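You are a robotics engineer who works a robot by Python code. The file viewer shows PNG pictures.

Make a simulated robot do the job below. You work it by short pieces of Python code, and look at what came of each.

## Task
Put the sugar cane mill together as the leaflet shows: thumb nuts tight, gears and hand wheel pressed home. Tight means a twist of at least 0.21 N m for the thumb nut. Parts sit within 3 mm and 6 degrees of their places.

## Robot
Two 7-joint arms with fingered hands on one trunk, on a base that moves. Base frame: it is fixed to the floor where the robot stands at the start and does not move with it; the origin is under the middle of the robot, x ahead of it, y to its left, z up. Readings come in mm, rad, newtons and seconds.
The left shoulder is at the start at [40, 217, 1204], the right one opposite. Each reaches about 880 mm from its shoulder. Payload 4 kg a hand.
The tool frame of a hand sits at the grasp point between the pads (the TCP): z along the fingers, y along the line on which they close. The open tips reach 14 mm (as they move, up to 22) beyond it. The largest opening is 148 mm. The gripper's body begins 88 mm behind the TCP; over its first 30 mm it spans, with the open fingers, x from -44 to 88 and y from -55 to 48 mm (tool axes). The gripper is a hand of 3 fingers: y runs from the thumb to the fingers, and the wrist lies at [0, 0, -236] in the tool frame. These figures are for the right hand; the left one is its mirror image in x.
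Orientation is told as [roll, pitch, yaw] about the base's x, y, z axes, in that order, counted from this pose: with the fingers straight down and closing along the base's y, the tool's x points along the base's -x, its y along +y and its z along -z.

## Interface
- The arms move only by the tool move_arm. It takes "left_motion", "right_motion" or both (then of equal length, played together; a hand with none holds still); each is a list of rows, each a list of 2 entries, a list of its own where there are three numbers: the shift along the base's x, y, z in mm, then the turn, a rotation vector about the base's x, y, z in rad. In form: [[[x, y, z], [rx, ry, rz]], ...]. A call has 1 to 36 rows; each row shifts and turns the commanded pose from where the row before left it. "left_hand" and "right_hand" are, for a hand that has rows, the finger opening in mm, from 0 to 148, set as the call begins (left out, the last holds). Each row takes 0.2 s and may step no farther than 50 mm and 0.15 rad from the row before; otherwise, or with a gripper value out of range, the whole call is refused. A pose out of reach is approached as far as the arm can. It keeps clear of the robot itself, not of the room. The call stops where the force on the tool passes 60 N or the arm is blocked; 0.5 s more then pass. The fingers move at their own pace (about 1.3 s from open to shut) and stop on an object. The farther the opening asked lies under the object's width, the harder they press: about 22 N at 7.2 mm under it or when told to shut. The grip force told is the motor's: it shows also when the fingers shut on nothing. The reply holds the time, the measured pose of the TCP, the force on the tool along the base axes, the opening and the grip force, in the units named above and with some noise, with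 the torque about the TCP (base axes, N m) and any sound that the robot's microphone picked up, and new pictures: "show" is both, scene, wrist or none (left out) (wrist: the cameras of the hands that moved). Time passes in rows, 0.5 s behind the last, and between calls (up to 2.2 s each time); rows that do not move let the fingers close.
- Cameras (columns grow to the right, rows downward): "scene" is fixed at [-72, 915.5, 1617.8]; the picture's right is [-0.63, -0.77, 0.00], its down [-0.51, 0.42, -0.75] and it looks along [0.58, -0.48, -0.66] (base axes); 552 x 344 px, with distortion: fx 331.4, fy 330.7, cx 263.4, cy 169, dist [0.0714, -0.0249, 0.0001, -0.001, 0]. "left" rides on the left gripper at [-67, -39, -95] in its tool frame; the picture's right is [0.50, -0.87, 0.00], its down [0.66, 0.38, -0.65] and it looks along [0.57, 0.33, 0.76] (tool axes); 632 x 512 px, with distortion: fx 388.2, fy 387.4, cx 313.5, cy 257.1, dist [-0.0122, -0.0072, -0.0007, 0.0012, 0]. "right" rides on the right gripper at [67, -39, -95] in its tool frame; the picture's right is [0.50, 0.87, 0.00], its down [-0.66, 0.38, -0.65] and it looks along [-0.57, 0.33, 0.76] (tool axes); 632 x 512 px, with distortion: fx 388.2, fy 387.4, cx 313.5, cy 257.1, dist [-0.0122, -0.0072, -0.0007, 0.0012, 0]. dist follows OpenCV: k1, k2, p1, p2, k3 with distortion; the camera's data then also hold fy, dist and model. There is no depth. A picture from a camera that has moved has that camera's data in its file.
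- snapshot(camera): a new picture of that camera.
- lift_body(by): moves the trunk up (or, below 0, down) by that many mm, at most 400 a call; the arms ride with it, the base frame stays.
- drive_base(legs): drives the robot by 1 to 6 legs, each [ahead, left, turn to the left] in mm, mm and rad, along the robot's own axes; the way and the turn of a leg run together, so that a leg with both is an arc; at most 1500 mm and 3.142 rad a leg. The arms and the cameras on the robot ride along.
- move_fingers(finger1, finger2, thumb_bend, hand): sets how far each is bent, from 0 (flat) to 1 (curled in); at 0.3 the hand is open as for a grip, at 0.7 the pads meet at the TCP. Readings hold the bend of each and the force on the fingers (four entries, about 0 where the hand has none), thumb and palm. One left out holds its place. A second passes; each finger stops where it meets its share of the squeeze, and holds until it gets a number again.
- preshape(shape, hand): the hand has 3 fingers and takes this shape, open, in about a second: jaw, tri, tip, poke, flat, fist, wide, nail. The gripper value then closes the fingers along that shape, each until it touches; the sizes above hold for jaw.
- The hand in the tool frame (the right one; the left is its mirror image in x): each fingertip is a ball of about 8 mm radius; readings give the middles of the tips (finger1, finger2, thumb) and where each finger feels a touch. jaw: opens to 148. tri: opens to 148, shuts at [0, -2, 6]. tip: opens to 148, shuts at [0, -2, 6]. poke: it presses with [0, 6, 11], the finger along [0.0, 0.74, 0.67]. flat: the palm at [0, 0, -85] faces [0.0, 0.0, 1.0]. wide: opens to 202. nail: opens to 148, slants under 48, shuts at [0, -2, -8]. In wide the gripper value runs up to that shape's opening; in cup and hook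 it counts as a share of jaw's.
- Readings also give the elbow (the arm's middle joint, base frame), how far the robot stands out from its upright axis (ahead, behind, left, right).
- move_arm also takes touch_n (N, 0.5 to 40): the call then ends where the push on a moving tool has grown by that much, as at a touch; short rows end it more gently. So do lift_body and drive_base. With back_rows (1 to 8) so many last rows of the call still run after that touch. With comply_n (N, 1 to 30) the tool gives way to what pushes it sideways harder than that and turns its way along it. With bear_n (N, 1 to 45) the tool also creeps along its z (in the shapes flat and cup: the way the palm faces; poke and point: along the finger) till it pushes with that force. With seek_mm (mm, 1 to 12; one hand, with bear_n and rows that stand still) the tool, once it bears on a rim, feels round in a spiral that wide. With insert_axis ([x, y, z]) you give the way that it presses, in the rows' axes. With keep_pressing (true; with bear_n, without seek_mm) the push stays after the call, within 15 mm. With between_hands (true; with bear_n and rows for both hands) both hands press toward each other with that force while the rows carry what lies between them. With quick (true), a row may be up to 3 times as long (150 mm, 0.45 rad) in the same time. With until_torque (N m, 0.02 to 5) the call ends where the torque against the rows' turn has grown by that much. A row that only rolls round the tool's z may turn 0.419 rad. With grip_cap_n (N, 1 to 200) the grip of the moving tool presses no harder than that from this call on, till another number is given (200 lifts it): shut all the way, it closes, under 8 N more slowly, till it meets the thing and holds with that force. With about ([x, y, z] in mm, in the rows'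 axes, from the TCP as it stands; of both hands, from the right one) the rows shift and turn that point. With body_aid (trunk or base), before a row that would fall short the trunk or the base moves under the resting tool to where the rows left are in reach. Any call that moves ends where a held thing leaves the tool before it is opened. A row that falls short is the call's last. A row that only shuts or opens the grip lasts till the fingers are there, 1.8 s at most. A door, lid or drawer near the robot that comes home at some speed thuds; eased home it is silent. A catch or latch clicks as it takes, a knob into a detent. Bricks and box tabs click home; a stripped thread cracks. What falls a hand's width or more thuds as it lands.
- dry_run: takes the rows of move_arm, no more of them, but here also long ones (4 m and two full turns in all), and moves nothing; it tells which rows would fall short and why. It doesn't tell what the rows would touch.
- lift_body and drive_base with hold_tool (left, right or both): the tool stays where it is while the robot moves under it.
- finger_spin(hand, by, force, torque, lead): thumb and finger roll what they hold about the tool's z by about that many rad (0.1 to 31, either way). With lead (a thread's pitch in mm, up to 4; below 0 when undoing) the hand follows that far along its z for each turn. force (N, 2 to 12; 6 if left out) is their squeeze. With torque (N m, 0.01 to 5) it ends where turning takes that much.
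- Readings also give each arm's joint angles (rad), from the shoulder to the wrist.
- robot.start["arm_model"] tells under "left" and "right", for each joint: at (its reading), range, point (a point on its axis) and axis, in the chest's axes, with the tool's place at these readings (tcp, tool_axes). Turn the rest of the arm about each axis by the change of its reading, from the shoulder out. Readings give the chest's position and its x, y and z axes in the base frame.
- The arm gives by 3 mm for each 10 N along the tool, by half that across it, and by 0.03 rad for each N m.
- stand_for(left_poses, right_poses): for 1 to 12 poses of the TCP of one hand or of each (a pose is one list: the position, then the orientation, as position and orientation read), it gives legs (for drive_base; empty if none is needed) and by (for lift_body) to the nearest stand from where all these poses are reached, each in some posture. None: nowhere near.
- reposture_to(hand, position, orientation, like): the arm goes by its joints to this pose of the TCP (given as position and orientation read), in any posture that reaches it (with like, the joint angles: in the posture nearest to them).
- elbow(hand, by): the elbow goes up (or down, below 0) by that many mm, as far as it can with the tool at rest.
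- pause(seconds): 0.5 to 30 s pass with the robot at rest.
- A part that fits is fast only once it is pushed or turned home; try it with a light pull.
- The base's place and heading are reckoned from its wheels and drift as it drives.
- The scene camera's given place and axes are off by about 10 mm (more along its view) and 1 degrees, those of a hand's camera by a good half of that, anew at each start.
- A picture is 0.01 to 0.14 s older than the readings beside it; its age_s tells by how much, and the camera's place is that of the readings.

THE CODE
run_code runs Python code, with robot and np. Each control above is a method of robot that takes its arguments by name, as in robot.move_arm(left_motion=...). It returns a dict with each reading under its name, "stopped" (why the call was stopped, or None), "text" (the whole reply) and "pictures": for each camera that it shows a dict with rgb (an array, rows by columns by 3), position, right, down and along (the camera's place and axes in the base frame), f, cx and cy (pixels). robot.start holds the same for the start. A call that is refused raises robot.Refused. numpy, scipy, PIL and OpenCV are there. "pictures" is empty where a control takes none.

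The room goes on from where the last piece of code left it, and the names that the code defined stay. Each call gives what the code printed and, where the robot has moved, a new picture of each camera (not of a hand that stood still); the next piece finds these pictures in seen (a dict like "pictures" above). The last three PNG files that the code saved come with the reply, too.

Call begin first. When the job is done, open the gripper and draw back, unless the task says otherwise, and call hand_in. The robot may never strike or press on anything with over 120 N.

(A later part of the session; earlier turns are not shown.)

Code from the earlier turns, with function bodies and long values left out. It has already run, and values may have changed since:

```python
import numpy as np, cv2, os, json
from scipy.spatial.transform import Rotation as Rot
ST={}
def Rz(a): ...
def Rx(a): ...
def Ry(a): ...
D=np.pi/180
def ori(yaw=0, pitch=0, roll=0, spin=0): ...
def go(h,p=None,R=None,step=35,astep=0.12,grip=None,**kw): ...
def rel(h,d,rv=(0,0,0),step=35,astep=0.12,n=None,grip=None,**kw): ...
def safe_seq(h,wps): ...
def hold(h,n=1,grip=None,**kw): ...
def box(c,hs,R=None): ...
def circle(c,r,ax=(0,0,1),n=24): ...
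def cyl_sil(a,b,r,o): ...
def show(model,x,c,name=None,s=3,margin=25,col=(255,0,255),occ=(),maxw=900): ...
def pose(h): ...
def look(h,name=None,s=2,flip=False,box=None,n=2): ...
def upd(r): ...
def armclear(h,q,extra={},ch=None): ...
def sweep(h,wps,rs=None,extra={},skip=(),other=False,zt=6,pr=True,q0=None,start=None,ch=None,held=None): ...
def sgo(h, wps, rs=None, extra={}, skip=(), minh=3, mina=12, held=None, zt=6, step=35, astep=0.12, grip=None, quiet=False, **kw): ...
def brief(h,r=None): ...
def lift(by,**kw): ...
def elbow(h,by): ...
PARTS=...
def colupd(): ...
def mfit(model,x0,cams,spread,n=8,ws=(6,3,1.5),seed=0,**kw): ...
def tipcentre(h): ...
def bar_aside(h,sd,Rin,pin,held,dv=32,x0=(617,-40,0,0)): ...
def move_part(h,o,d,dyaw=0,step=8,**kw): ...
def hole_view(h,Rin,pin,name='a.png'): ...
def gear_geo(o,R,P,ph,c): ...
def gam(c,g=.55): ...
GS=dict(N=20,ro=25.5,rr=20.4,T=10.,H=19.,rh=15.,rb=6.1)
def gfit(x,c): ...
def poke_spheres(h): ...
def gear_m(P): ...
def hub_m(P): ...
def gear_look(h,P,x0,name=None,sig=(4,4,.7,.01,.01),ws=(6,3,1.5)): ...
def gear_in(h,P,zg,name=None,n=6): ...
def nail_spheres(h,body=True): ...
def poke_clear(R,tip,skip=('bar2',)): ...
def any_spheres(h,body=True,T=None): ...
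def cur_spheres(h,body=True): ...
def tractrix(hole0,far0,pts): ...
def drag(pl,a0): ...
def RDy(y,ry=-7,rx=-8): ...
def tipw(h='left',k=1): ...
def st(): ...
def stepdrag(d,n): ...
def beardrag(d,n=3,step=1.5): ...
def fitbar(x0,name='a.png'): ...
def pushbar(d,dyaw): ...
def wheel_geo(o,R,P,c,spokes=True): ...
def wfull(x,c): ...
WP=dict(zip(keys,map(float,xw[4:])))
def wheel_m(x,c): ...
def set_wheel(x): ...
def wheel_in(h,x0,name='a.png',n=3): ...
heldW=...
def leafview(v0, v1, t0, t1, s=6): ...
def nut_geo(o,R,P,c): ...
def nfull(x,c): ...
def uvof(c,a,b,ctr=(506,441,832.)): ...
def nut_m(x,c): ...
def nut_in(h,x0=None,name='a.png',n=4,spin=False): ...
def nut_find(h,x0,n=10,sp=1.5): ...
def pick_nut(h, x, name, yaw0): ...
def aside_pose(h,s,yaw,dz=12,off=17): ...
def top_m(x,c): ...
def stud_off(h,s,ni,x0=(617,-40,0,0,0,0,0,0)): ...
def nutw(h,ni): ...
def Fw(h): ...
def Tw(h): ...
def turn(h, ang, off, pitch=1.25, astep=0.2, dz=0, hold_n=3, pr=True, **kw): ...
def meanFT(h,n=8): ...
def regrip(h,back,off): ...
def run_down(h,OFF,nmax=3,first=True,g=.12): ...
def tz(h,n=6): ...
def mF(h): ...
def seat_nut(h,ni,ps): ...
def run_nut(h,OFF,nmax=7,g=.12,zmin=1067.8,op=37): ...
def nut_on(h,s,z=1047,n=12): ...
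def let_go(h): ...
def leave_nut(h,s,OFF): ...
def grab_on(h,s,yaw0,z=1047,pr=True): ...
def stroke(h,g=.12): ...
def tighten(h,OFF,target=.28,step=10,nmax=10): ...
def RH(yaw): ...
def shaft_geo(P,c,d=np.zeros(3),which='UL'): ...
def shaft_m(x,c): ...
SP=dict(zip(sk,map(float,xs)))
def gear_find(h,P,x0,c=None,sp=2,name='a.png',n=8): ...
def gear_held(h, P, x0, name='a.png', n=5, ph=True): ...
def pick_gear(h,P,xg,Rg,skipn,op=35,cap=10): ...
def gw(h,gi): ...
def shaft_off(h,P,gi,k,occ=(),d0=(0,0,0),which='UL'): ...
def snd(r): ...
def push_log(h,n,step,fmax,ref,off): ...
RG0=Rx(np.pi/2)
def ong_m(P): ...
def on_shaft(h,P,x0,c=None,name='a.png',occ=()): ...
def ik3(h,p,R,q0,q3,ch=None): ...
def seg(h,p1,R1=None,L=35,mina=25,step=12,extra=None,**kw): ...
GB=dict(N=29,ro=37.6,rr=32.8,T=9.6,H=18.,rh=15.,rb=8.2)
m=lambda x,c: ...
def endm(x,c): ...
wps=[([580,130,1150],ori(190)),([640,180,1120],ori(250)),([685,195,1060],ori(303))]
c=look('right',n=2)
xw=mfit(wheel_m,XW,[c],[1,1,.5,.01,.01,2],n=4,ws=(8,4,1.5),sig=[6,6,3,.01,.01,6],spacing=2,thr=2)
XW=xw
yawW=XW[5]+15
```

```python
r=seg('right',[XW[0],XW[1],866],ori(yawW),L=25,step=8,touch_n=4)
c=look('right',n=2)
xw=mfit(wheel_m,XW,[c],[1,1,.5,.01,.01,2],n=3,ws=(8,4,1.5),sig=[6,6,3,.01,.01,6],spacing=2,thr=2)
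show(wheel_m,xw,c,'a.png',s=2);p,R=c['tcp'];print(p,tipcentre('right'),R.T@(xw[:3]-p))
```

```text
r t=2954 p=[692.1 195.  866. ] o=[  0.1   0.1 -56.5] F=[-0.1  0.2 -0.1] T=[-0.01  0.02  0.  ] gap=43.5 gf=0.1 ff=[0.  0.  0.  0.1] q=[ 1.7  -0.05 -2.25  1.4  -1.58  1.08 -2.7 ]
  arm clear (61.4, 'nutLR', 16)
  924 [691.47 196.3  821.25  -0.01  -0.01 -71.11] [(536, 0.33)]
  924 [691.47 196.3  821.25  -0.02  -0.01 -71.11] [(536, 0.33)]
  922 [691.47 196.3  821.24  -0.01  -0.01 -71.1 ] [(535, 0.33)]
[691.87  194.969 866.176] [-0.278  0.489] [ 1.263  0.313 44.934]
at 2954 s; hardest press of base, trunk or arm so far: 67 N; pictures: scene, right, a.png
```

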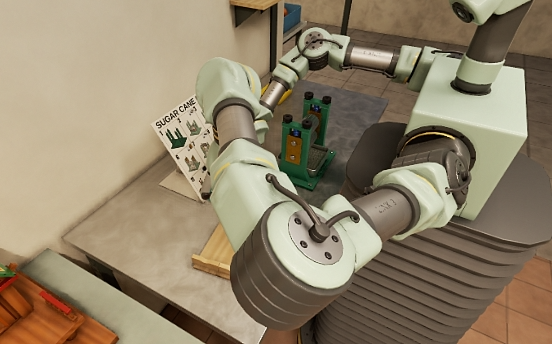

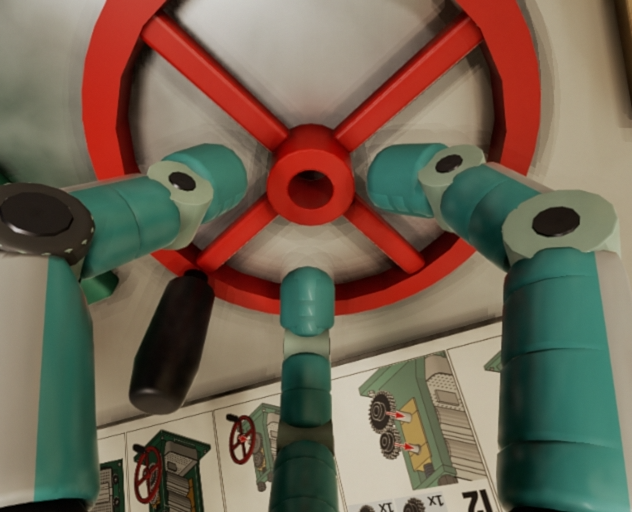

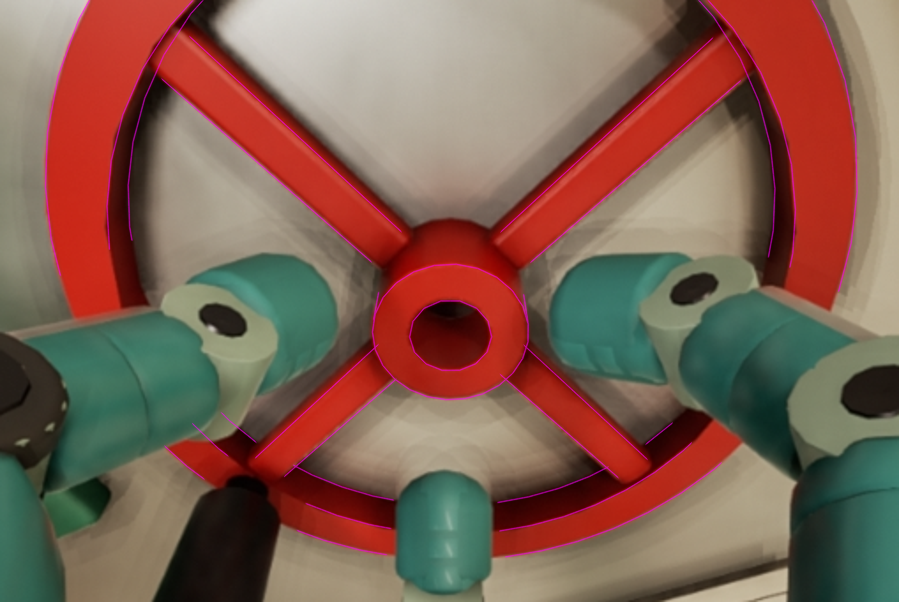

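```python
r=go('right',[691.4,196.2,853],ori(yawW),6,quiet=True,touch_n=4);brief('right',r)
r=rel('right',[0,0,-11],step=1.2,quiet=True,touch_n=4);brief('right',r);print(armclear('right',ST['right_joint angles']))
c=look('right','a.png')
```

```text
r t=2956 p=[691.3 196.2 853. ] o=[  0.1   0.1 -56.5] F=[0.2 0.8 0.4] T=[0.   0.01 0.01] gap=43.5 gf=0.1 ff=[0.  0.1 0.1 0.1] q=[ 1.67 -0.06 -2.26  1.38 -1.59  1.07 -2.69]
r t=2958 p=[691.3 196.3 843.5] o=[  0.    0.1 -56.5] F=[-0.3 -1.2  1.5] T=[-0.02  0.04  0.04] gap=43.7 gf=0.1 ff=[0.8 0.1 1.  0. ] q=[ 1.65 -0.07 -2.26  1.36 -1.59  1.06 -2.7 ]
  STOPPED: stopped in row 10 (right hand): the force on the tool changed by as much as was asked; the commanded pose now 
r t=2958 p=[691.3 196.3 843.5] o=[  0.    0.1 -56.5] F=[-0.3 -1.2  1.5] T=[-0.02  0.04  0.04] gap=43.7 gf=0.1 ff=[0.8 0.1 1.  0. ] q=[ 1.65 -0.07 -2.26  1.36 -1.59  1.06 -2.7 ]
  STOPPED: stopped in row 10 (right hand): the force on the tool changed by as much as was asked; the commanded pose now 
(47.4, 'nutLR', 15)
at 2958 s; hardest press of base, trunk or arm so far: 67 N; pictures: scene, right, a.png
```

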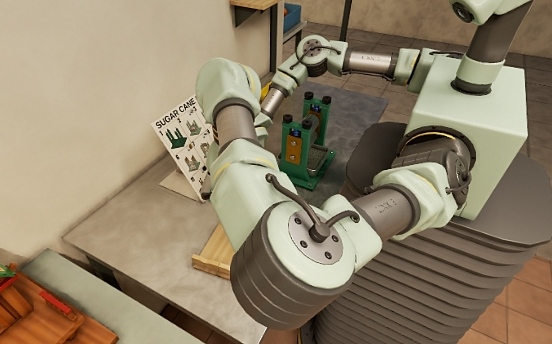

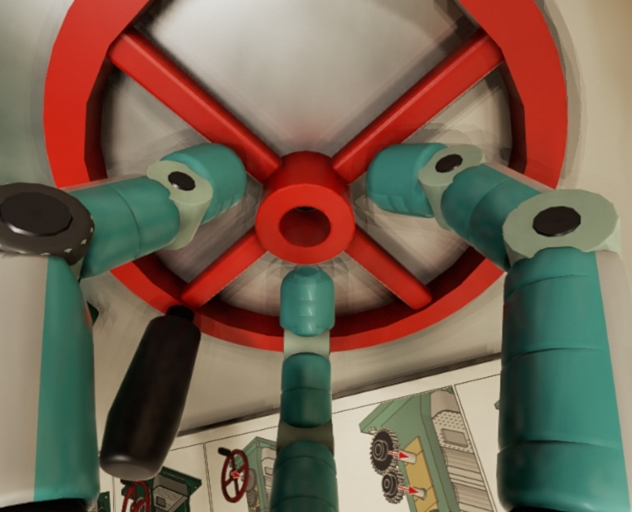

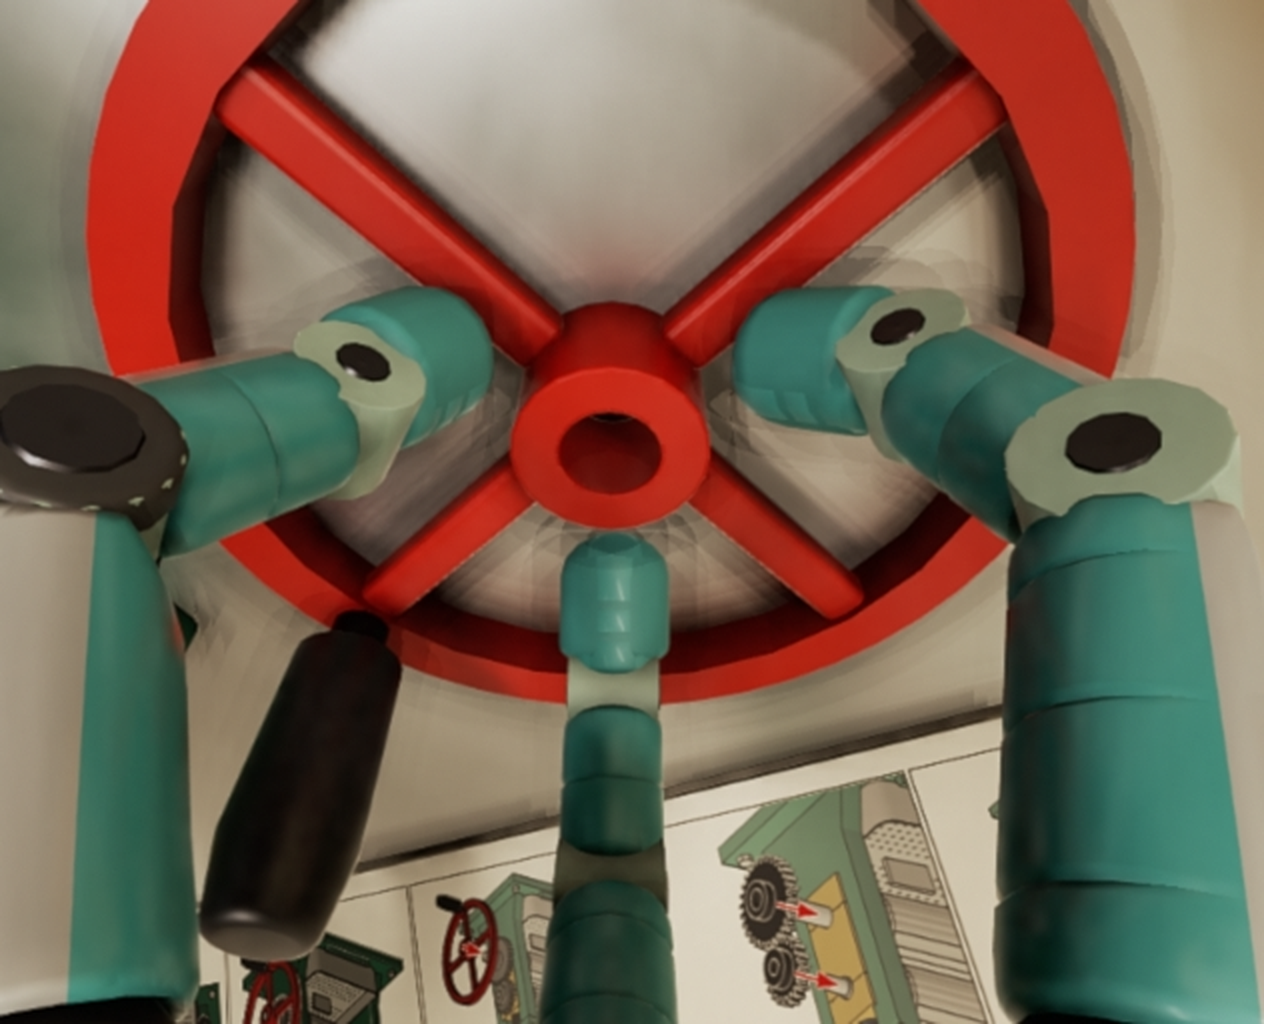

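```python
r=rel('right',[0,0,0.5],n=1,quiet=True)
r=hold('right',1,0,grip_cap_n=200,quiet=True);r=hold('right',3,quiet=True);brief('right',r);print(np.array(ST['right_fingertips']))
r=rel('right',[0,0,6],step=2,quiet=True);r=hold('right',3,quiet=True);brief('right',r);print(np.array(ST['right_fingertips']))
p,R=pose('right')
Rw=R@Rx(np.pi);ph0=XW[5]-np.degrees(np.arctan2(Rw[1,0],Rw[0,0]));print(ph0)
wi,c=wheel_in('right',[0,0,23,0,0,ph0])
```

```text
r t=2961 p=[691.4 196.3 844.5] o=[ -0.1  -0.3 -56.3] F=[-0.9 -0.4  0.9] T=[-0.02  0.04  0.04] gap=25.0 gf=15.6 ff=[14.2 14.8 16.5  0. ] q=[ 1.65 -0.07 -2.27  1.36 -1.6   1.06 -2.69]
[[ 16.9  10.    6.4]
 [-16.5  11.2   5.7]
 [ -0.1 -21.3   6.1]]
r t=2963 p=[691.3 196.4 850.2] o=[  0.1  -0.2 -56.6] F=[-0.2 -0.8 -3. ] T=[0.06 0.03 0.02] gap=24.9 gf=22.3 ff=[19.1 19.2 21.2  0.1] q=[ 1.66 -0.07 -2.26  1.38 -1.6   1.06 -2.69]
[[ 16.1  10.1   5. ]
 [-16.2   9.9   5.8]
 [ -0.1 -21.3   6.1]]
-194.7122376824957
  753 [   0.47   -0.59   23.67   -0.88   -2.16 -194.15] [(429, 0.32)]
  742 [   0.48   -0.57   23.67   -0.84   -2.13 -195.07] [(438, 0.34)]
  725 [   0.49   -0.61   23.69   -0.9    -2.12 -194.44] [(428, 0.34)]
at 2963 s; hardest press of base, trunk or arm so far: 67 N; pictures: scene, right, a.png
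```

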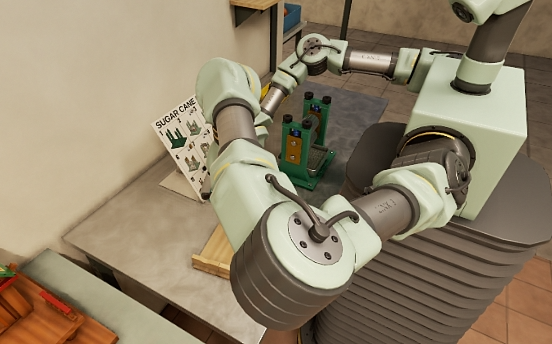

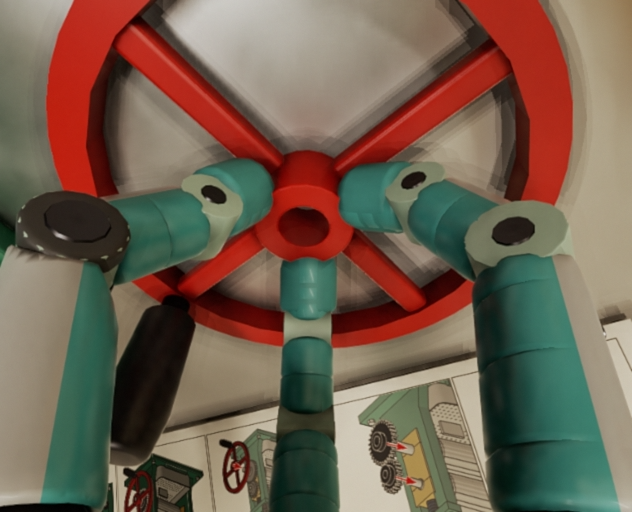

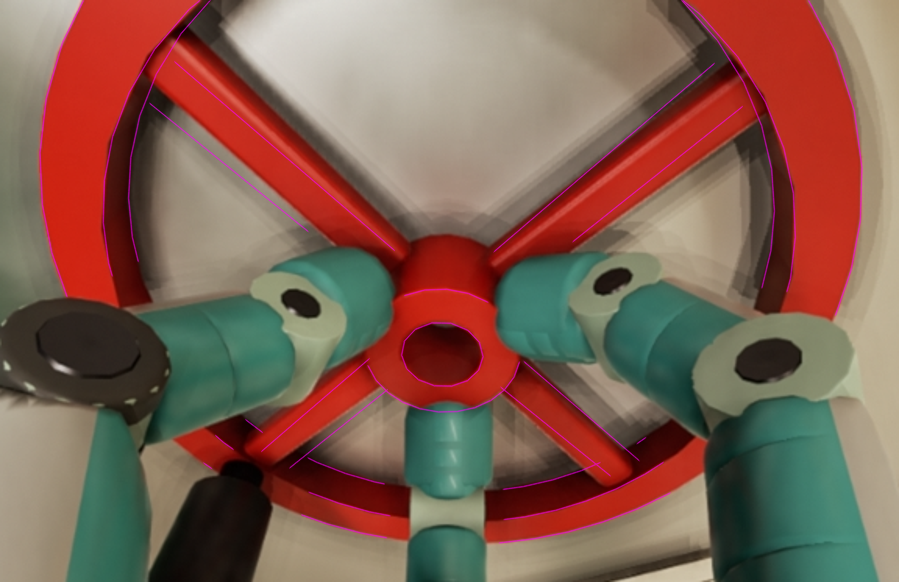

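```python
r=rel('right',[0,0,14],step=4,quiet=True);r=hold('right',10,quiet=True);brief('right',r)
wi2,c=wheel_in('right',[*wi[:5],-198],n=4)
r=hold('right',25,quiet=True);brief('right',r)
wi3,c=wheel_in('right',wi2,n=2)
```

```text
r t=2967 p=[691.3 196.3 864.3] o=[  0.1  -0.2 -56.6] F=[-0.2  0.4 -3.1] T=[ 0.07 -0.01  0.  ] gap=25.0 gf=22.1 ff=[21.  19.  23.4  0. ] q=[ 1.69 -0.06 -2.25  1.4  -1.58  1.08 -2.69]
  792 [   0.7    -0.79   23.58   -0.94   -1.92 -196.51] [(483, 0.36)]
  728 [   0.75   -0.79   23.64   -0.94   -1.81 -196.01] [(495, 0.43)]
  722 [   0.78   -0.74   23.63   -0.88   -1.77 -196.92] [(455, 0.38)]
r t=2972 p=[691.5 196.3 864.4] o=[  0.1  -0.2 -56.6] F=[-1.   0.4 -2.4] T=[ 0.04  0.01 -0.04] gap=24.6 gf=21.8 ff=[20.9 19.8 24.1  0. ] q=[ 1.69 -0.06 -2.25  1.4  -1.58  1.08 -2.69]
  830 [   0.44   -0.82   23.75   -0.4    -1.13 -196.5 ] [(498, 0.35)]
  816 [   0.44   -0.81   23.76   -0.39   -1.12 -196.51] [(498, 0.36)]
at 2972 s; hardest press of base, trunk or arm so far: 67 N; pictures: scene, right, a.png
```

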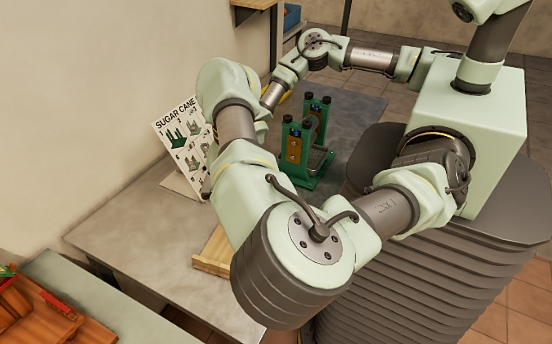

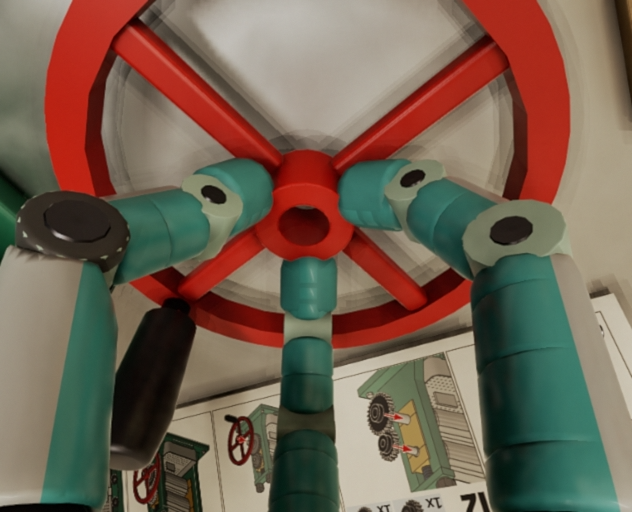

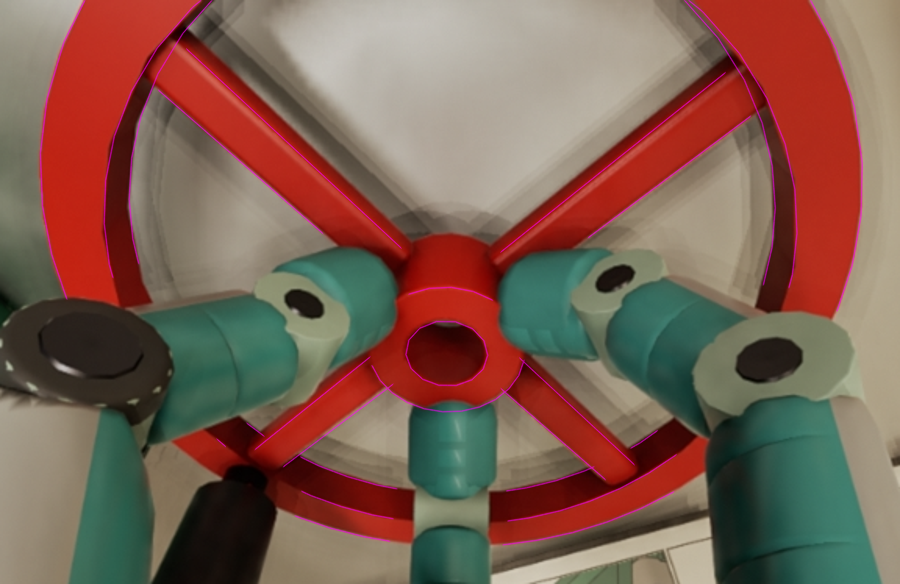

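```python
for i in range(2):
    upd(robot.pause(seconds=10));print(np.array(ST['right_fingertips']).tolist(),ST['right_finger forces'],ST['right_finger_gap'])
    wi3,c=wheel_in('right',wi3,n=2)
```

```text
[[17.4, 10.4, 6.5], [-17.5, 9.5, 5.8], [-0.3, -20.5, 4.8]] [21.2, 19.6, 0.0, 0.1, 25.0, 0.0] 25.3
  864 [   0.43   -1.11   23.61    0.48   -1.14 -196.48] [(501, 0.33)]
  847 [   0.42   -1.07   23.6     0.53   -1.15 -196.56] [(500, 0.34)]
[[16.5, 9.8, 5.8], [-17.5, 9.5, 5.8], [-0.1, -20.6, 7.0]] [20.0, 18.1, 0.0, 0.0, 24.7, 0.0] 25.0
  847 [   0.21   -1.37   23.88    0.33   -0.6  -196.48] [(500, 0.34)]
  847 [   0.2    -1.37   23.88    0.33   -0.61 -196.48] [(500, 0.34)]
at 2992 s; hardest press of base, trunk or arm so far: 67 N; pictures: scene, a.png
```

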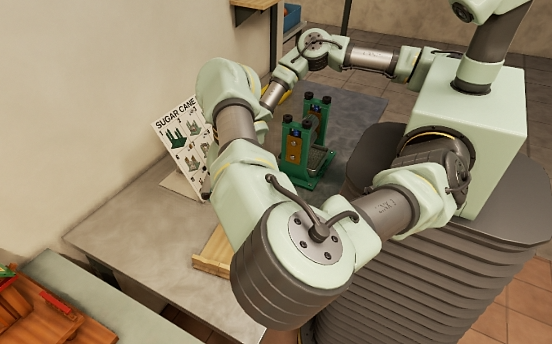

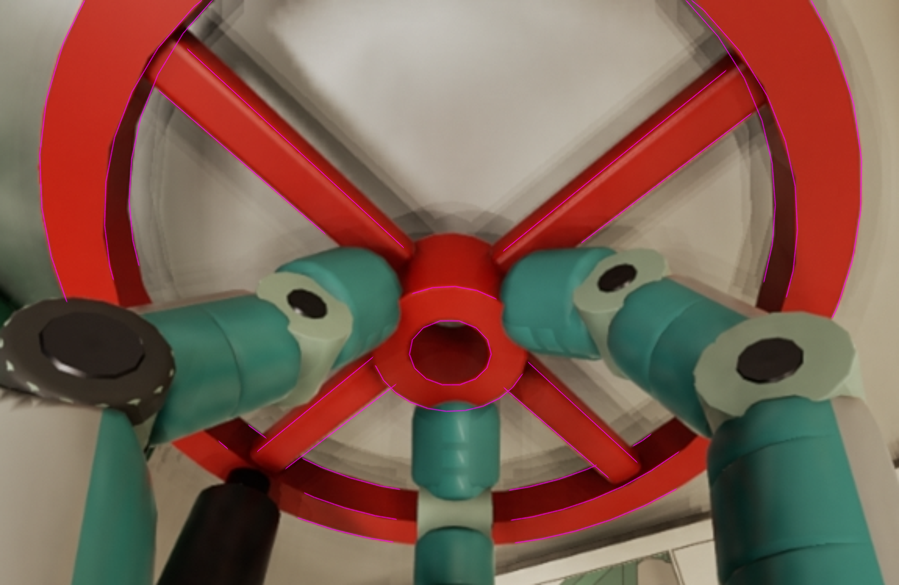

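```python
for i in range(3):
    upd(robot.pause(seconds=15));print(np.array(ST['right_fingertips']).tolist(),ST['right_finger forces'],ST['right_finger_gap'])
    wi3,c=wheel_in('right',wi3,n=1)
    if wi3[2]>25.5: break
```

```text
[[16.5, 9.8, 5.8], [-17.5, 9.5, 5.8], [-0.1, -20.6, 7.0]] [20.2, 18.1, 0.1, 0.1, 24.8, 0.0] 25.0
  862 [   0.21   -1.38   23.87    0.3    -0.64 -196.37] [(500, 0.33)]
[[16.5, 9.8, 5.8], [-17.5, 9.5, 5.8], [-0.1, -20.6, 7.0]] [20.1, 18.2, 0.0, 0.0, 25.1, 0.1] 25.3
  851 [   0.12   -1.46   23.81    0.25   -0.74 -196.62] [(502, 0.34)]
[[16.5, 9.8, 5.8], [-17.5, 9.5, 5.8], [-0.1, -20.6, 7.0]] [19.9, 17.8, 0.1, 0.0, 25.0, 0.0] 25.1
  879 [   0.15   -1.41   23.87    0.12   -0.71 -196.72] [(501, 0.32)]
at 3037 s; hardest press of base, trunk or arm so far: 67 N; pictures: scene, a.png
```

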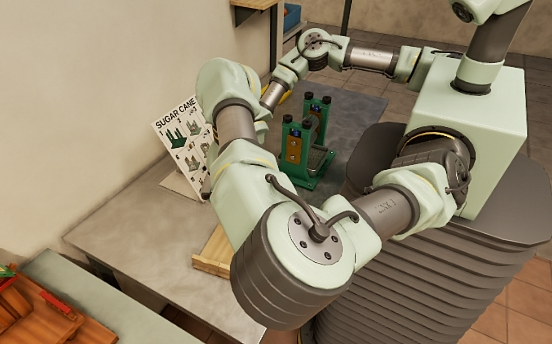

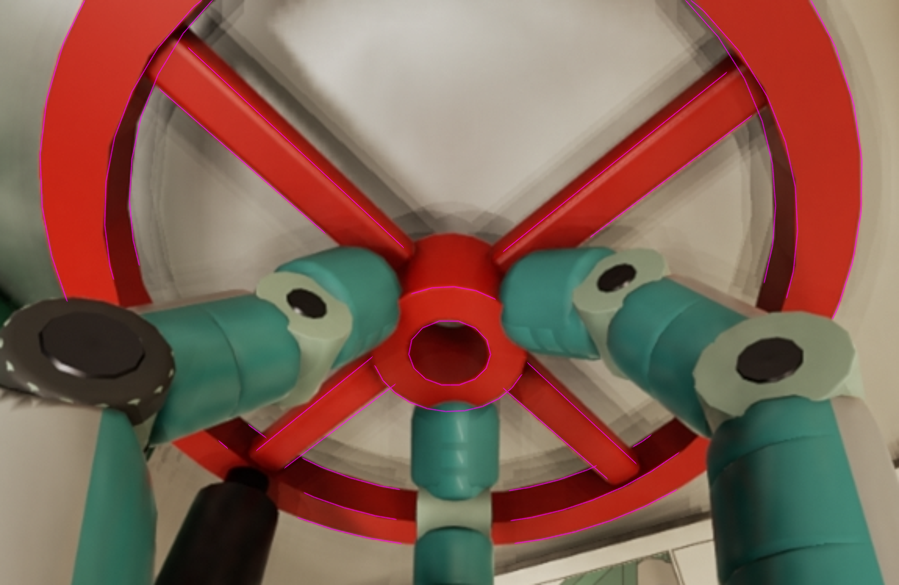

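```python
wi=wi3.copy()
for k in [k for k in PARTS if k.startswith('wh')]: PARTS.pop(k)
Rg=Rx(np.pi)@Rz(wi[5]*D);hp=Rg@[76,0,0];print(hp)
heldW2=np.vstack([heldW]+[[hp[0],hp[1],z,11] for z in(0,-15,-30,-42)])
wpsC=[([690,195,1000],ori(-57)),([650,185,1110],ori(250)),([580,130,1135],ori(190)),([540,60,1135],ori(130)),([540,-60,1135],ori(70)),([550,-180,1130],ori(10)),([600,-300,1100],ori(-40))]
print(sweep('right',wpsC,extra=PARTS,other=True,held=heldW2));print(safe_seq('right',wpsC));print(sweep.q.round(2))
```

```text
[-72.785 -21.87    0.   ]
  hand (18.1, 'table', 'held', 0.0) arm (58.9, 'nutLR', 16) other 214 
  hand (44.5, 'nutLR', 'held', 0.82) arm (155.0, 'nutLR', 22) other 170 
  hand (35.6, 'nutLF', 'held', 0.62) arm (242.7, 'nutLR', 22) other 171 
  hand (42.0, 'nutLF', 'held', 0.0) arm (241.9, 'nutLF', 22) other 242 
  hand (42.0, 'nutLF', 'held', 0.38) arm (242.2, 'nutLF', 22) other 305 
  hand (37.0, 'nutRF', 'held', 1.0) arm (238.0, 'nutRF', 22) other 426 
  hand (27.2, 'nutRF', 'held', 0.38) arm (236.8, 'nutRF', 22) other 500 
(18.1, 58.9, 169.6)
every row is in reach
[ 2.6   1.21 -2.57  1.84 -1.83  1.79  2.17]
at 3037 s; hardest press of base, trunk or arm so far: 67 N; pictures: scene
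```

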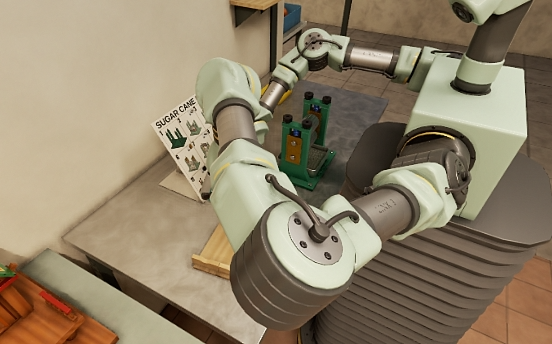

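```python
r=seg('right',[690,195,1000],ori(-57),L=50,step=15,held=heldW2)
r=sgo('right',wpsC[1:3],extra=PARTS,held=heldW2,step=18,astep=0.09)
w_,c=wheel_in('right',wi,n=1,name=None)
assert w_[2]<24.8
r=sgo('right',wpsC[3:],extra=PARTS,held=heldW2,step=18,astep=0.09)
w_,c=wheel_in('right',wi,n=2)
```

```text
r t=3041 p=[ 690.   194.9 1000.1] o=[ -0.    0.3 -57.1] F=[-0.6  1.  -2.5] T=[ 0.01  0.03 -0.02] gap=24.9 gf=22.3 ff=[20.  17.9 25.   0.1] q=[ 1.94  0.01 -2.13  1.5  -1.46  1.28 -2.8 ]
  arm clear (157.5, 'nutLR', 22)
r t=3046 p=[ 580.2  130.  1135.1] o=[   0.2   -0.1 -170. ] F=[-0.3  0.3 -3.5] T=[-0.03 -0.06  0.  ] gap=24.9 gf=22.2 ff=[20.  17.6 25.   0. ] q=[ 2.4   0.19 -2.14  1.97 -1.18  1.22 -0.75]
  862 [   0.03   -1.39   23.72    0.26   -1.25 -197.28] [(500, 0.33)]
r t=3058 p=[ 599.8 -300.  1100.6] o=[ -0.5  -0.2 -39.7] F=[-0.3  0.3 -2.6] T=[ 0.05  0.03 -0.04] gap=24.9 gf=22.0 ff=[19.7 17.8 25.6  0. ] q=[ 2.27  1.3  -2.1   1.87 -2.06  2.05  2.1 ]
  749 [   0.32   -1.58   24.03   -0.32   -1.25 -197.86] [(487, 0.4)]
  667 [   0.37   -1.51   24.02   -0.23   -1.18 -195.82] [(407, 0.36)]
at 3058 s; hardest press of base, trunk or arm so far: 67 N; pictures: scene, right, a.png
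```

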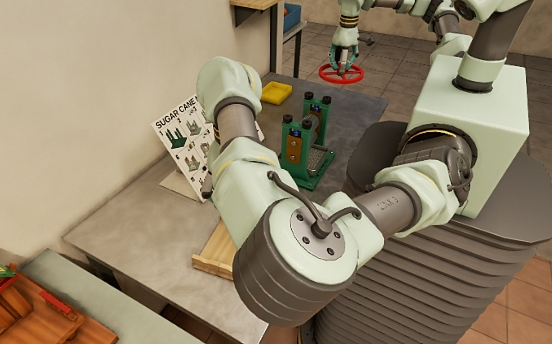

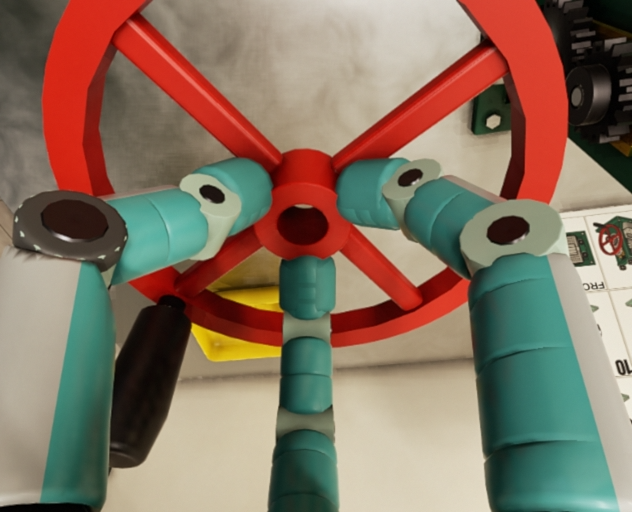

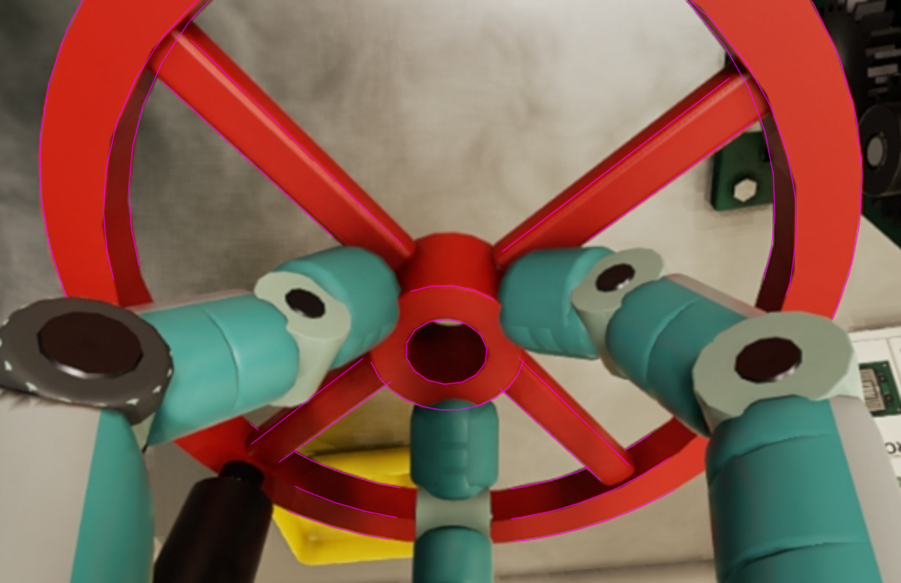

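```python
lift(-80);colupd()
wpsT=[([610,-310,935],ori(-60)),([612,-305,932],Rx(30*D)@ori(-65)),([615,-295,930],Rx(60*D)@ori(-70)),([618,-280,926],RH(-70))]
print(sweep('right',wpsT,extra=PARTS,other=True,held=heldW2));print(safe_seq('right',wpsT));print(sweep.q.round(2))
```

```text
chest [ 201.  150. 1157.] [-328.0, 177.0] None
  hand (36.1, 'shL', 'held', 0.75) arm (137.3, 'nutRF', 22) other 511 
  hand (33.6, 'shL', 'held', 0.5) arm (137.3, 'nutRF', 22) other 512 
  hand (27.2, 'table', 'held', 1.0) arm (164.9, 'table', 22) other 512 
  hand (18.1, 'table', 'held', 1.0) arm (43.0, 'table', 22) other 502 
(18.1, 43.0, 502.2)
every row is in reach
[ 1.19  1.04 -2.03  0.63 -0.9   2.71  0.97]
at 3060 s; hardest press of base, trunk or arm so far: 67 N; pictures: scene, right, left
```

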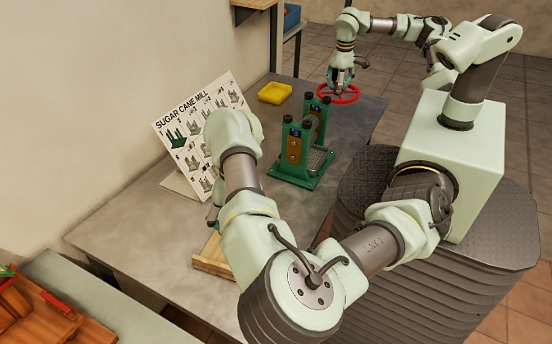

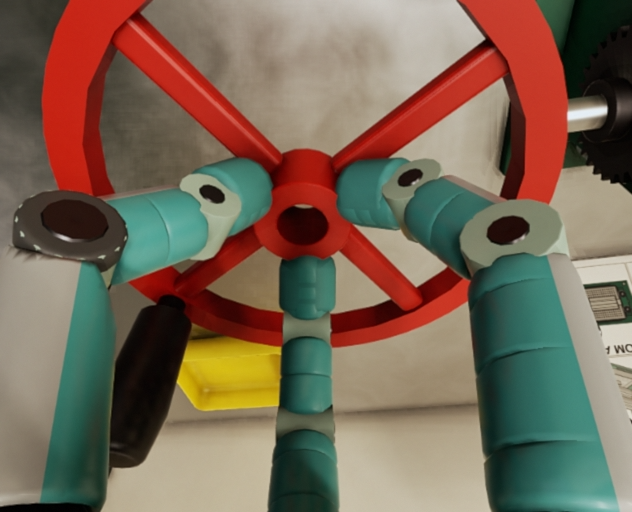

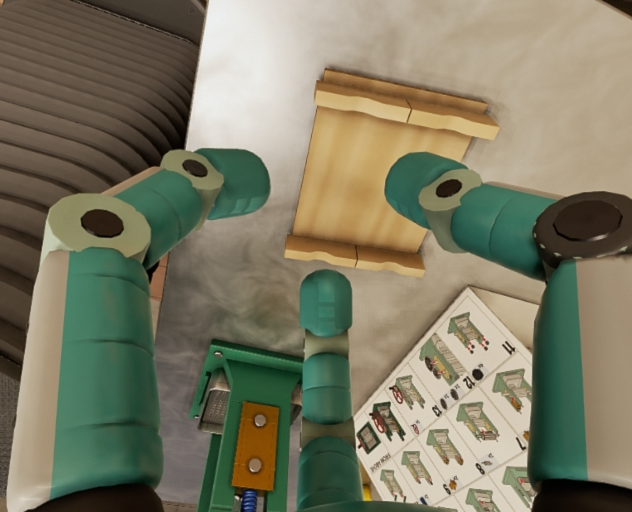

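```python
wpsT=[([610,-310,935],ori(-60)),([612,-298,934],Rx(30*D)@ori(-65)),([615,-272,932],Rx(60*D)@ori(-70)),([618,-245,926],RH(-70))]
print(sweep('right',wpsT,extra=PARTS,other=True,held=heldW2))
w_=np.array([0.3,-1.5,24,-.3,-1.2,-199.5])
for w in wpsT:
    r=sgo('right',[w],extra=PARTS,held=heldW2,step=12,astep=0.07)
    w_,c=wheel_in('right',w_,n=2)
    if w_[2]>25.3 or np.hypot(*w_[3:5])>6 or r['stopped']: print('CHECK');break
```

```text
hand (36.1, 'shL', 'held', 0.75) arm (137.3, 'nutRF', 22) other 511 
  hand (30.2, 'shL', 'held', 0.67) arm (137.3, 'nutRF', 22) other 512 
  hand (29.2, 'table', 'held', 1.0) arm (166.9, 'table', 22) other 513 
  hand (18.1, 'table', 'held', 1.0) arm (43.0, 'table', 22) other 506 
(18.1, 43.0, 505.8)
r t=3062 p=[ 609.7 -309.7  934.4] o=[  0.2   0.3 -60.3] F=[-0.2 -0.4 -4.1] T=[ 0.08  0.01 -0.02] gap=24.9 gf=21.5 ff=[19.7 17.7 25.6  0.1] q=[ 2.03  1.33 -2.08  1.85 -2.04  1.78  2.55]
  752 [   0.24   -1.46   24.08   -0.25   -1.39 -198.19] [(496, 0.41)]
  739 [   0.21   -1.48   24.03   -0.23   -1.44 -198.45] [(495, 0.42)]
r t=3064 p=[ 612.  -297.9  933.7] o=[ 13.6  26.5 -61.9] F=[-0.4  0.8 -2.2] T=[ 0.05 -0.04  0.01] gap=24.8 gf=22.2 ff=[18.3 17.9 26.1  0. ] q=[ 1.87  1.4  -1.99  1.54 -1.5   1.67  2.26]
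  758 [   0.11   -1.51   24.14   -0.36   -1.39 -199.11] [(500, 0.41)]
  652 [   0.17   -1.65   24.22   -0.59   -1.29 -196.67] [(404, 0.37)]
r t=3066 p=[ 614.7 -271.9  931.6] o=[ 30.9  54.4 -53.5] F=[-0.2  0.2 -2.9] T=[-0.04 -0.02  0.  ] gap=25.1 gf=21.9 ff=[18.  18.1 25.8  0. ] q=[ 1.58  1.32 -1.98  1.21 -0.95  1.8   1.83]
  803 [  -0.03   -1.8    24.21   -0.23   -0.93 -199.14] [(490, 0.36)]
  800 [  -0.02   -1.79   24.21   -0.22   -0.92 -199.14] [(488, 0.36)]
r t=3069 p=[ 617.9 -245.2  925.8] o=[90.1 70.1 -0.3] F=[ 0.3 -0.1 -3.4] T=[-0.05 -0.02 -0.01] gap=25.2 gf=21.5 ff=[18.2 18.3 26.2  0. ] q=[ 1.2   1.13 -1.93  0.9  -0.67  2.28  1.3 ]
  arm clear (45.4, 'table', 22)
  764 [  -0.25   -1.9    24.2    -0.08   -0.37 -199.2 ] [(504, 0.41)]
  761 [  -0.25   -1.89   24.2    -0.08   -0.37 -199.2 ] [(502, 0.41)]
at 3069 s; hardest press of base, trunk or arm so far: 67 N; pictures: scene, right, a.png
```

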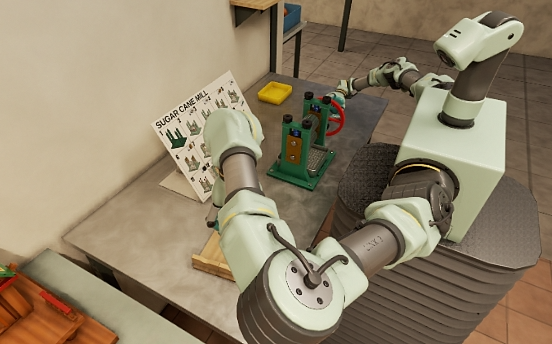

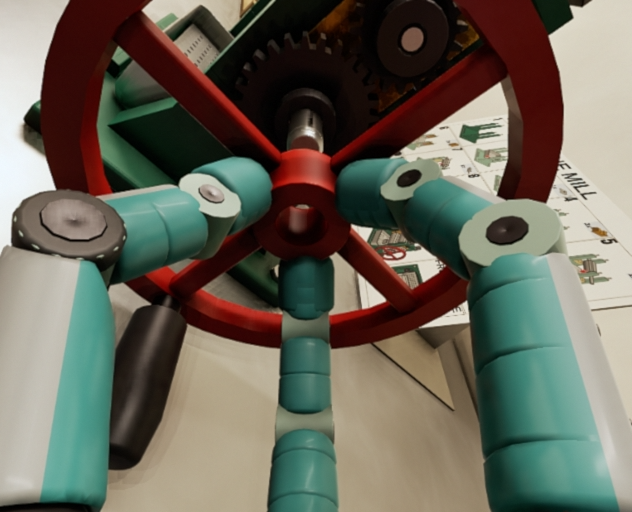

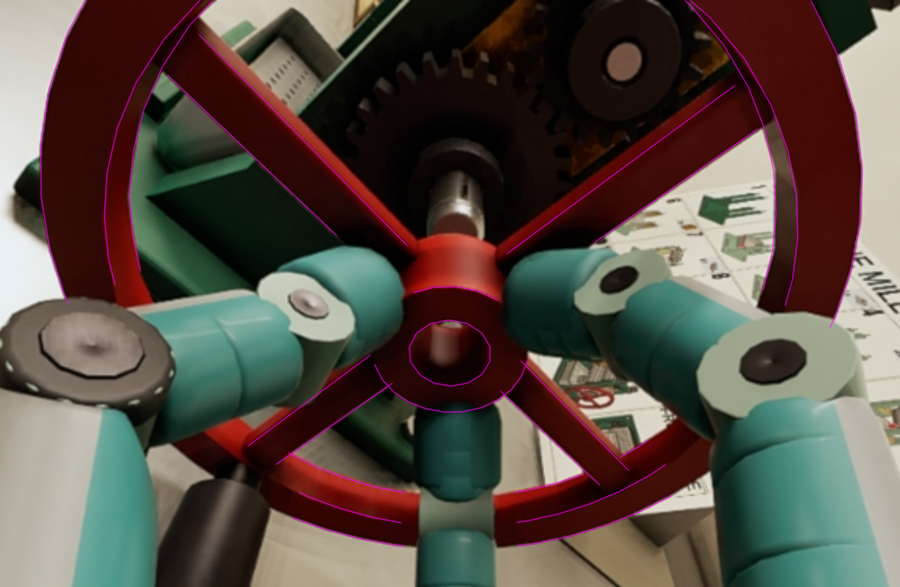

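```python
def wworld(wi,tcp):
    p,R=tcp;return p+R@wi[:3],R@Rx(np.pi)@Rot.from_euler('xy',wi[3:5]*D).as_matrix()@Rz(wi[5]*D)
def walign(wi,x0=None):
    wi,c=wheel_in('right',wi,n=2,name=None);c=gam(c,.6);o,Rw=wworld(wi,c['tcp']);occ=wheel_geo(o,Rw,WP,c)[1]
    def m(x,c):
        d=np.array(x[:3]);b=np.array([618.5,-141.8,923.6])+d;e_=b+[0,-44.5+x[5],0]
        s1,o1=gear_geo(b,RG0,GB,x[3],c);s2,o2=gear_geo(np.array([617.6,-142.3,983.0])+d,RG0,GS,x[4],c)
        s3=3*(circle(e_,SP['le'],(0,1,0),n=14)+cyl_sil(e_+[0,2.5,0],e_+[0,22,0],SP['lr'],c['position']))
        o3=[box(e_+[0,14,0],[7.1,12.5,2.9],Ry(t*D)) for t in(0,45,90,135)]
        return s1+s2+s3,o1+o2+o3
    x=mfit(m,[0,0,0,-1,0,0] if x0 is None else x0,[c],[1,1,1,.5,.5,.5],n=6,ws=(5,3,1.5),sig=[3,3,3,2,2,2],spacing=1,thr=2,occ=occ)
    show(m,x,c,'a.png',s=4,occ=occ,margin=20)
    e_=np.array([618.5,-141.8-44.5+x[5],923.6])+x[:3]
    print('shaft end',e_.round(2),'wheel',o.round(2),'axis',(-Rw[[0,2],2]/D).round(1),'handle az',np.degrees(np.arctan2(Rw[2,0],Rw[0,0])).round(1))
    return wi,x,e_,o,Rw
wi,xa,e,o,Rw=walign(w_)
```

```text
749 [  -0.25   -1.89   24.21   -0.08   -0.37 -199.21] [(502, 0.42)]
  749 [  -0.25   -1.9    24.21   -0.08   -0.37 -199.21] [(502, 0.42)]
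  1245 [-0.01  0.32 -0.55 -1.57 -0.43  1.82] [(946, 0.51)]
  1233 [ 0.01  0.06 -0.57 -2.06 -0.55  2.13] [(937, 0.51)]
  1198 [ 0.03  0.99 -0.42 -0.96 -0.38  1.04] [(982, 0.57)]
shaft end [ 618.49 -184.16  923.05] wheel [ 616.64 -220.97  924.96] axis [0.4 0.4] handle az -89.3
at 3069 s; hardest press of base, trunk or arm so far: 67 N; pictures: a.png
```

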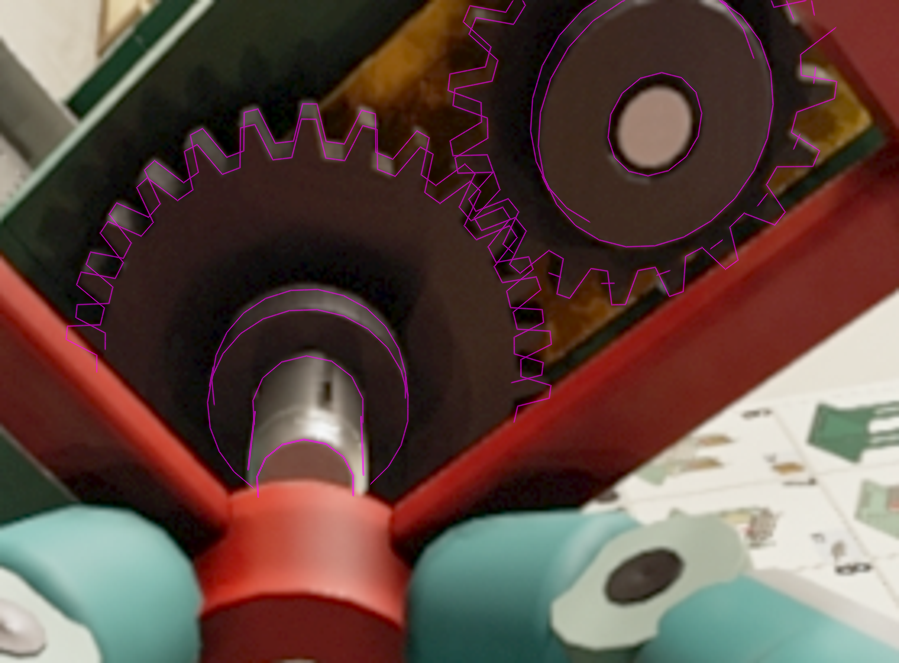

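```python
r=rel('right',[e[0]-o[0],e[1]-12-o[1],e[2]-o[2]],step=5,quiet=True,touch_n=3);r=hold('right',2,quiet=True);brief('right',r)
wi,xa,e2,o,Rw=walign(wi,xa)
```

```text
r t=3071 p=[ 620.1 -220.4  924.2] o=[89.9 70.1 -0.5] F=[-0.9 -0.7 -2.7] T=[-0.03 -0.03  0.02] gap=25.7 gf=22.3 ff=[18.9 18.  26.4  0. ] q=[ 1.21  1.15 -1.92  1.02 -0.58  2.12  1.4 ]
  815 [  -0.23   -1.96   24.14    0.09   -0.52 -199.12] [(497, 0.36)]
  789 [  -0.22   -2.     24.16    0.02   -0.58 -199.14] [(497, 0.38)]
  889 [-0.65  1.44 -1.19 -1.15  0.29  1.99] [(747, 0.59)]
  858 [-0.95  1.91 -1.18 -1.48 -2.41  1.63] [(686, 0.55)]
  851 [-0.74  0.79 -1.18 -1.41  0.19  1.82] [(715, 0.59)]
shaft end [ 617.85 -182.87  922.41] wheel [ 618.76 -196.16  923.52] axis [0.2 0.4] handle az -89.3
at 3071 s; hardest press of base, trunk or arm so far: 67 N; pictures: scene, right, a.png
```

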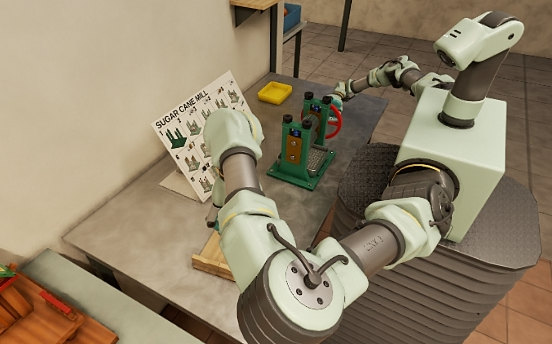

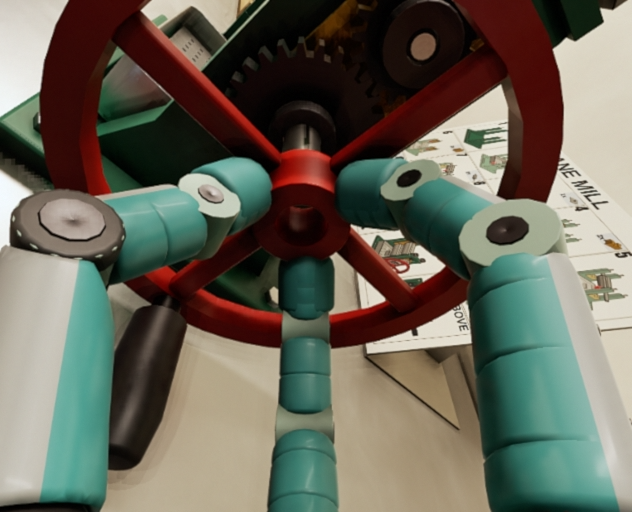

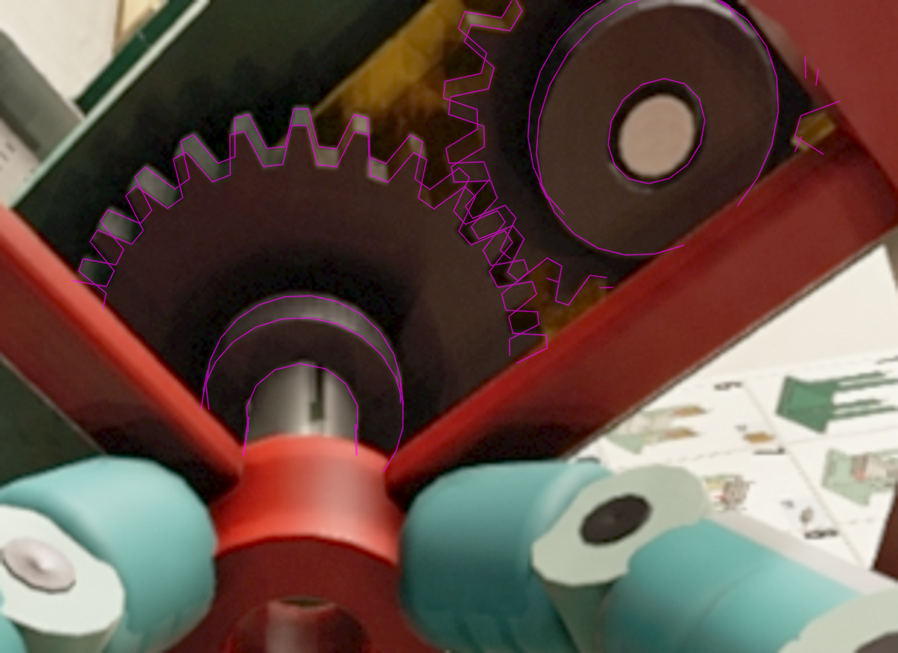

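```python
r=rel('right',[-0.8,7,-0.9],step=3,quiet=True,touch_n=3);r=hold('right',2,quiet=True);brief('right',r)
e=np.array([617.9,-183.5,922.5])
push_log('right',10,1.5,3,e[1],wi[:3])
```

```text
r t=3074 p=[ 619.6 -213.3  923.5] o=[89.9 70.1 -0.5] F=[ 0.7  0.8 -4.2] T=[-0.03 -0.02  0.  ] gap=25.8 gf=22.0 ff=[19.2 17.6 26.4  0. ] q=[ 1.21  1.16 -1.92  1.06 -0.55  2.07  1.42]
raw in -4.8 F [ 0.   0.1 -3.2] tips r [18. 19. 21.] z [6.5 5.5 4.6] []
raw in -3.0 F [ 0.1  0.2 -3.5] tips r [18. 19. 21.] z [6.5 5.5 4.6] []
raw in -1.4 F [ 0.3  0.  -3. ] tips r [18. 19. 21.] z [6.5 5.5 4.6] []
raw in -1.2 F [-0.2 -1.1 -2.2] tips r [18. 19. 21.] z [6.5 5.5 4.6] []
raw in 1.7 F [-0.  -1.4 -1.2] tips r [18. 19. 21.] z [6.5 5.5 4.6] []
raw in 2.0 F [ 0.4 -3.4 -1.1] tips r [18. 20. 21.] z [6.5 5.4 4.6] []
at 3085 s; hardest press of base, trunk or arm so far: 67 N; pictures: scene, right
```

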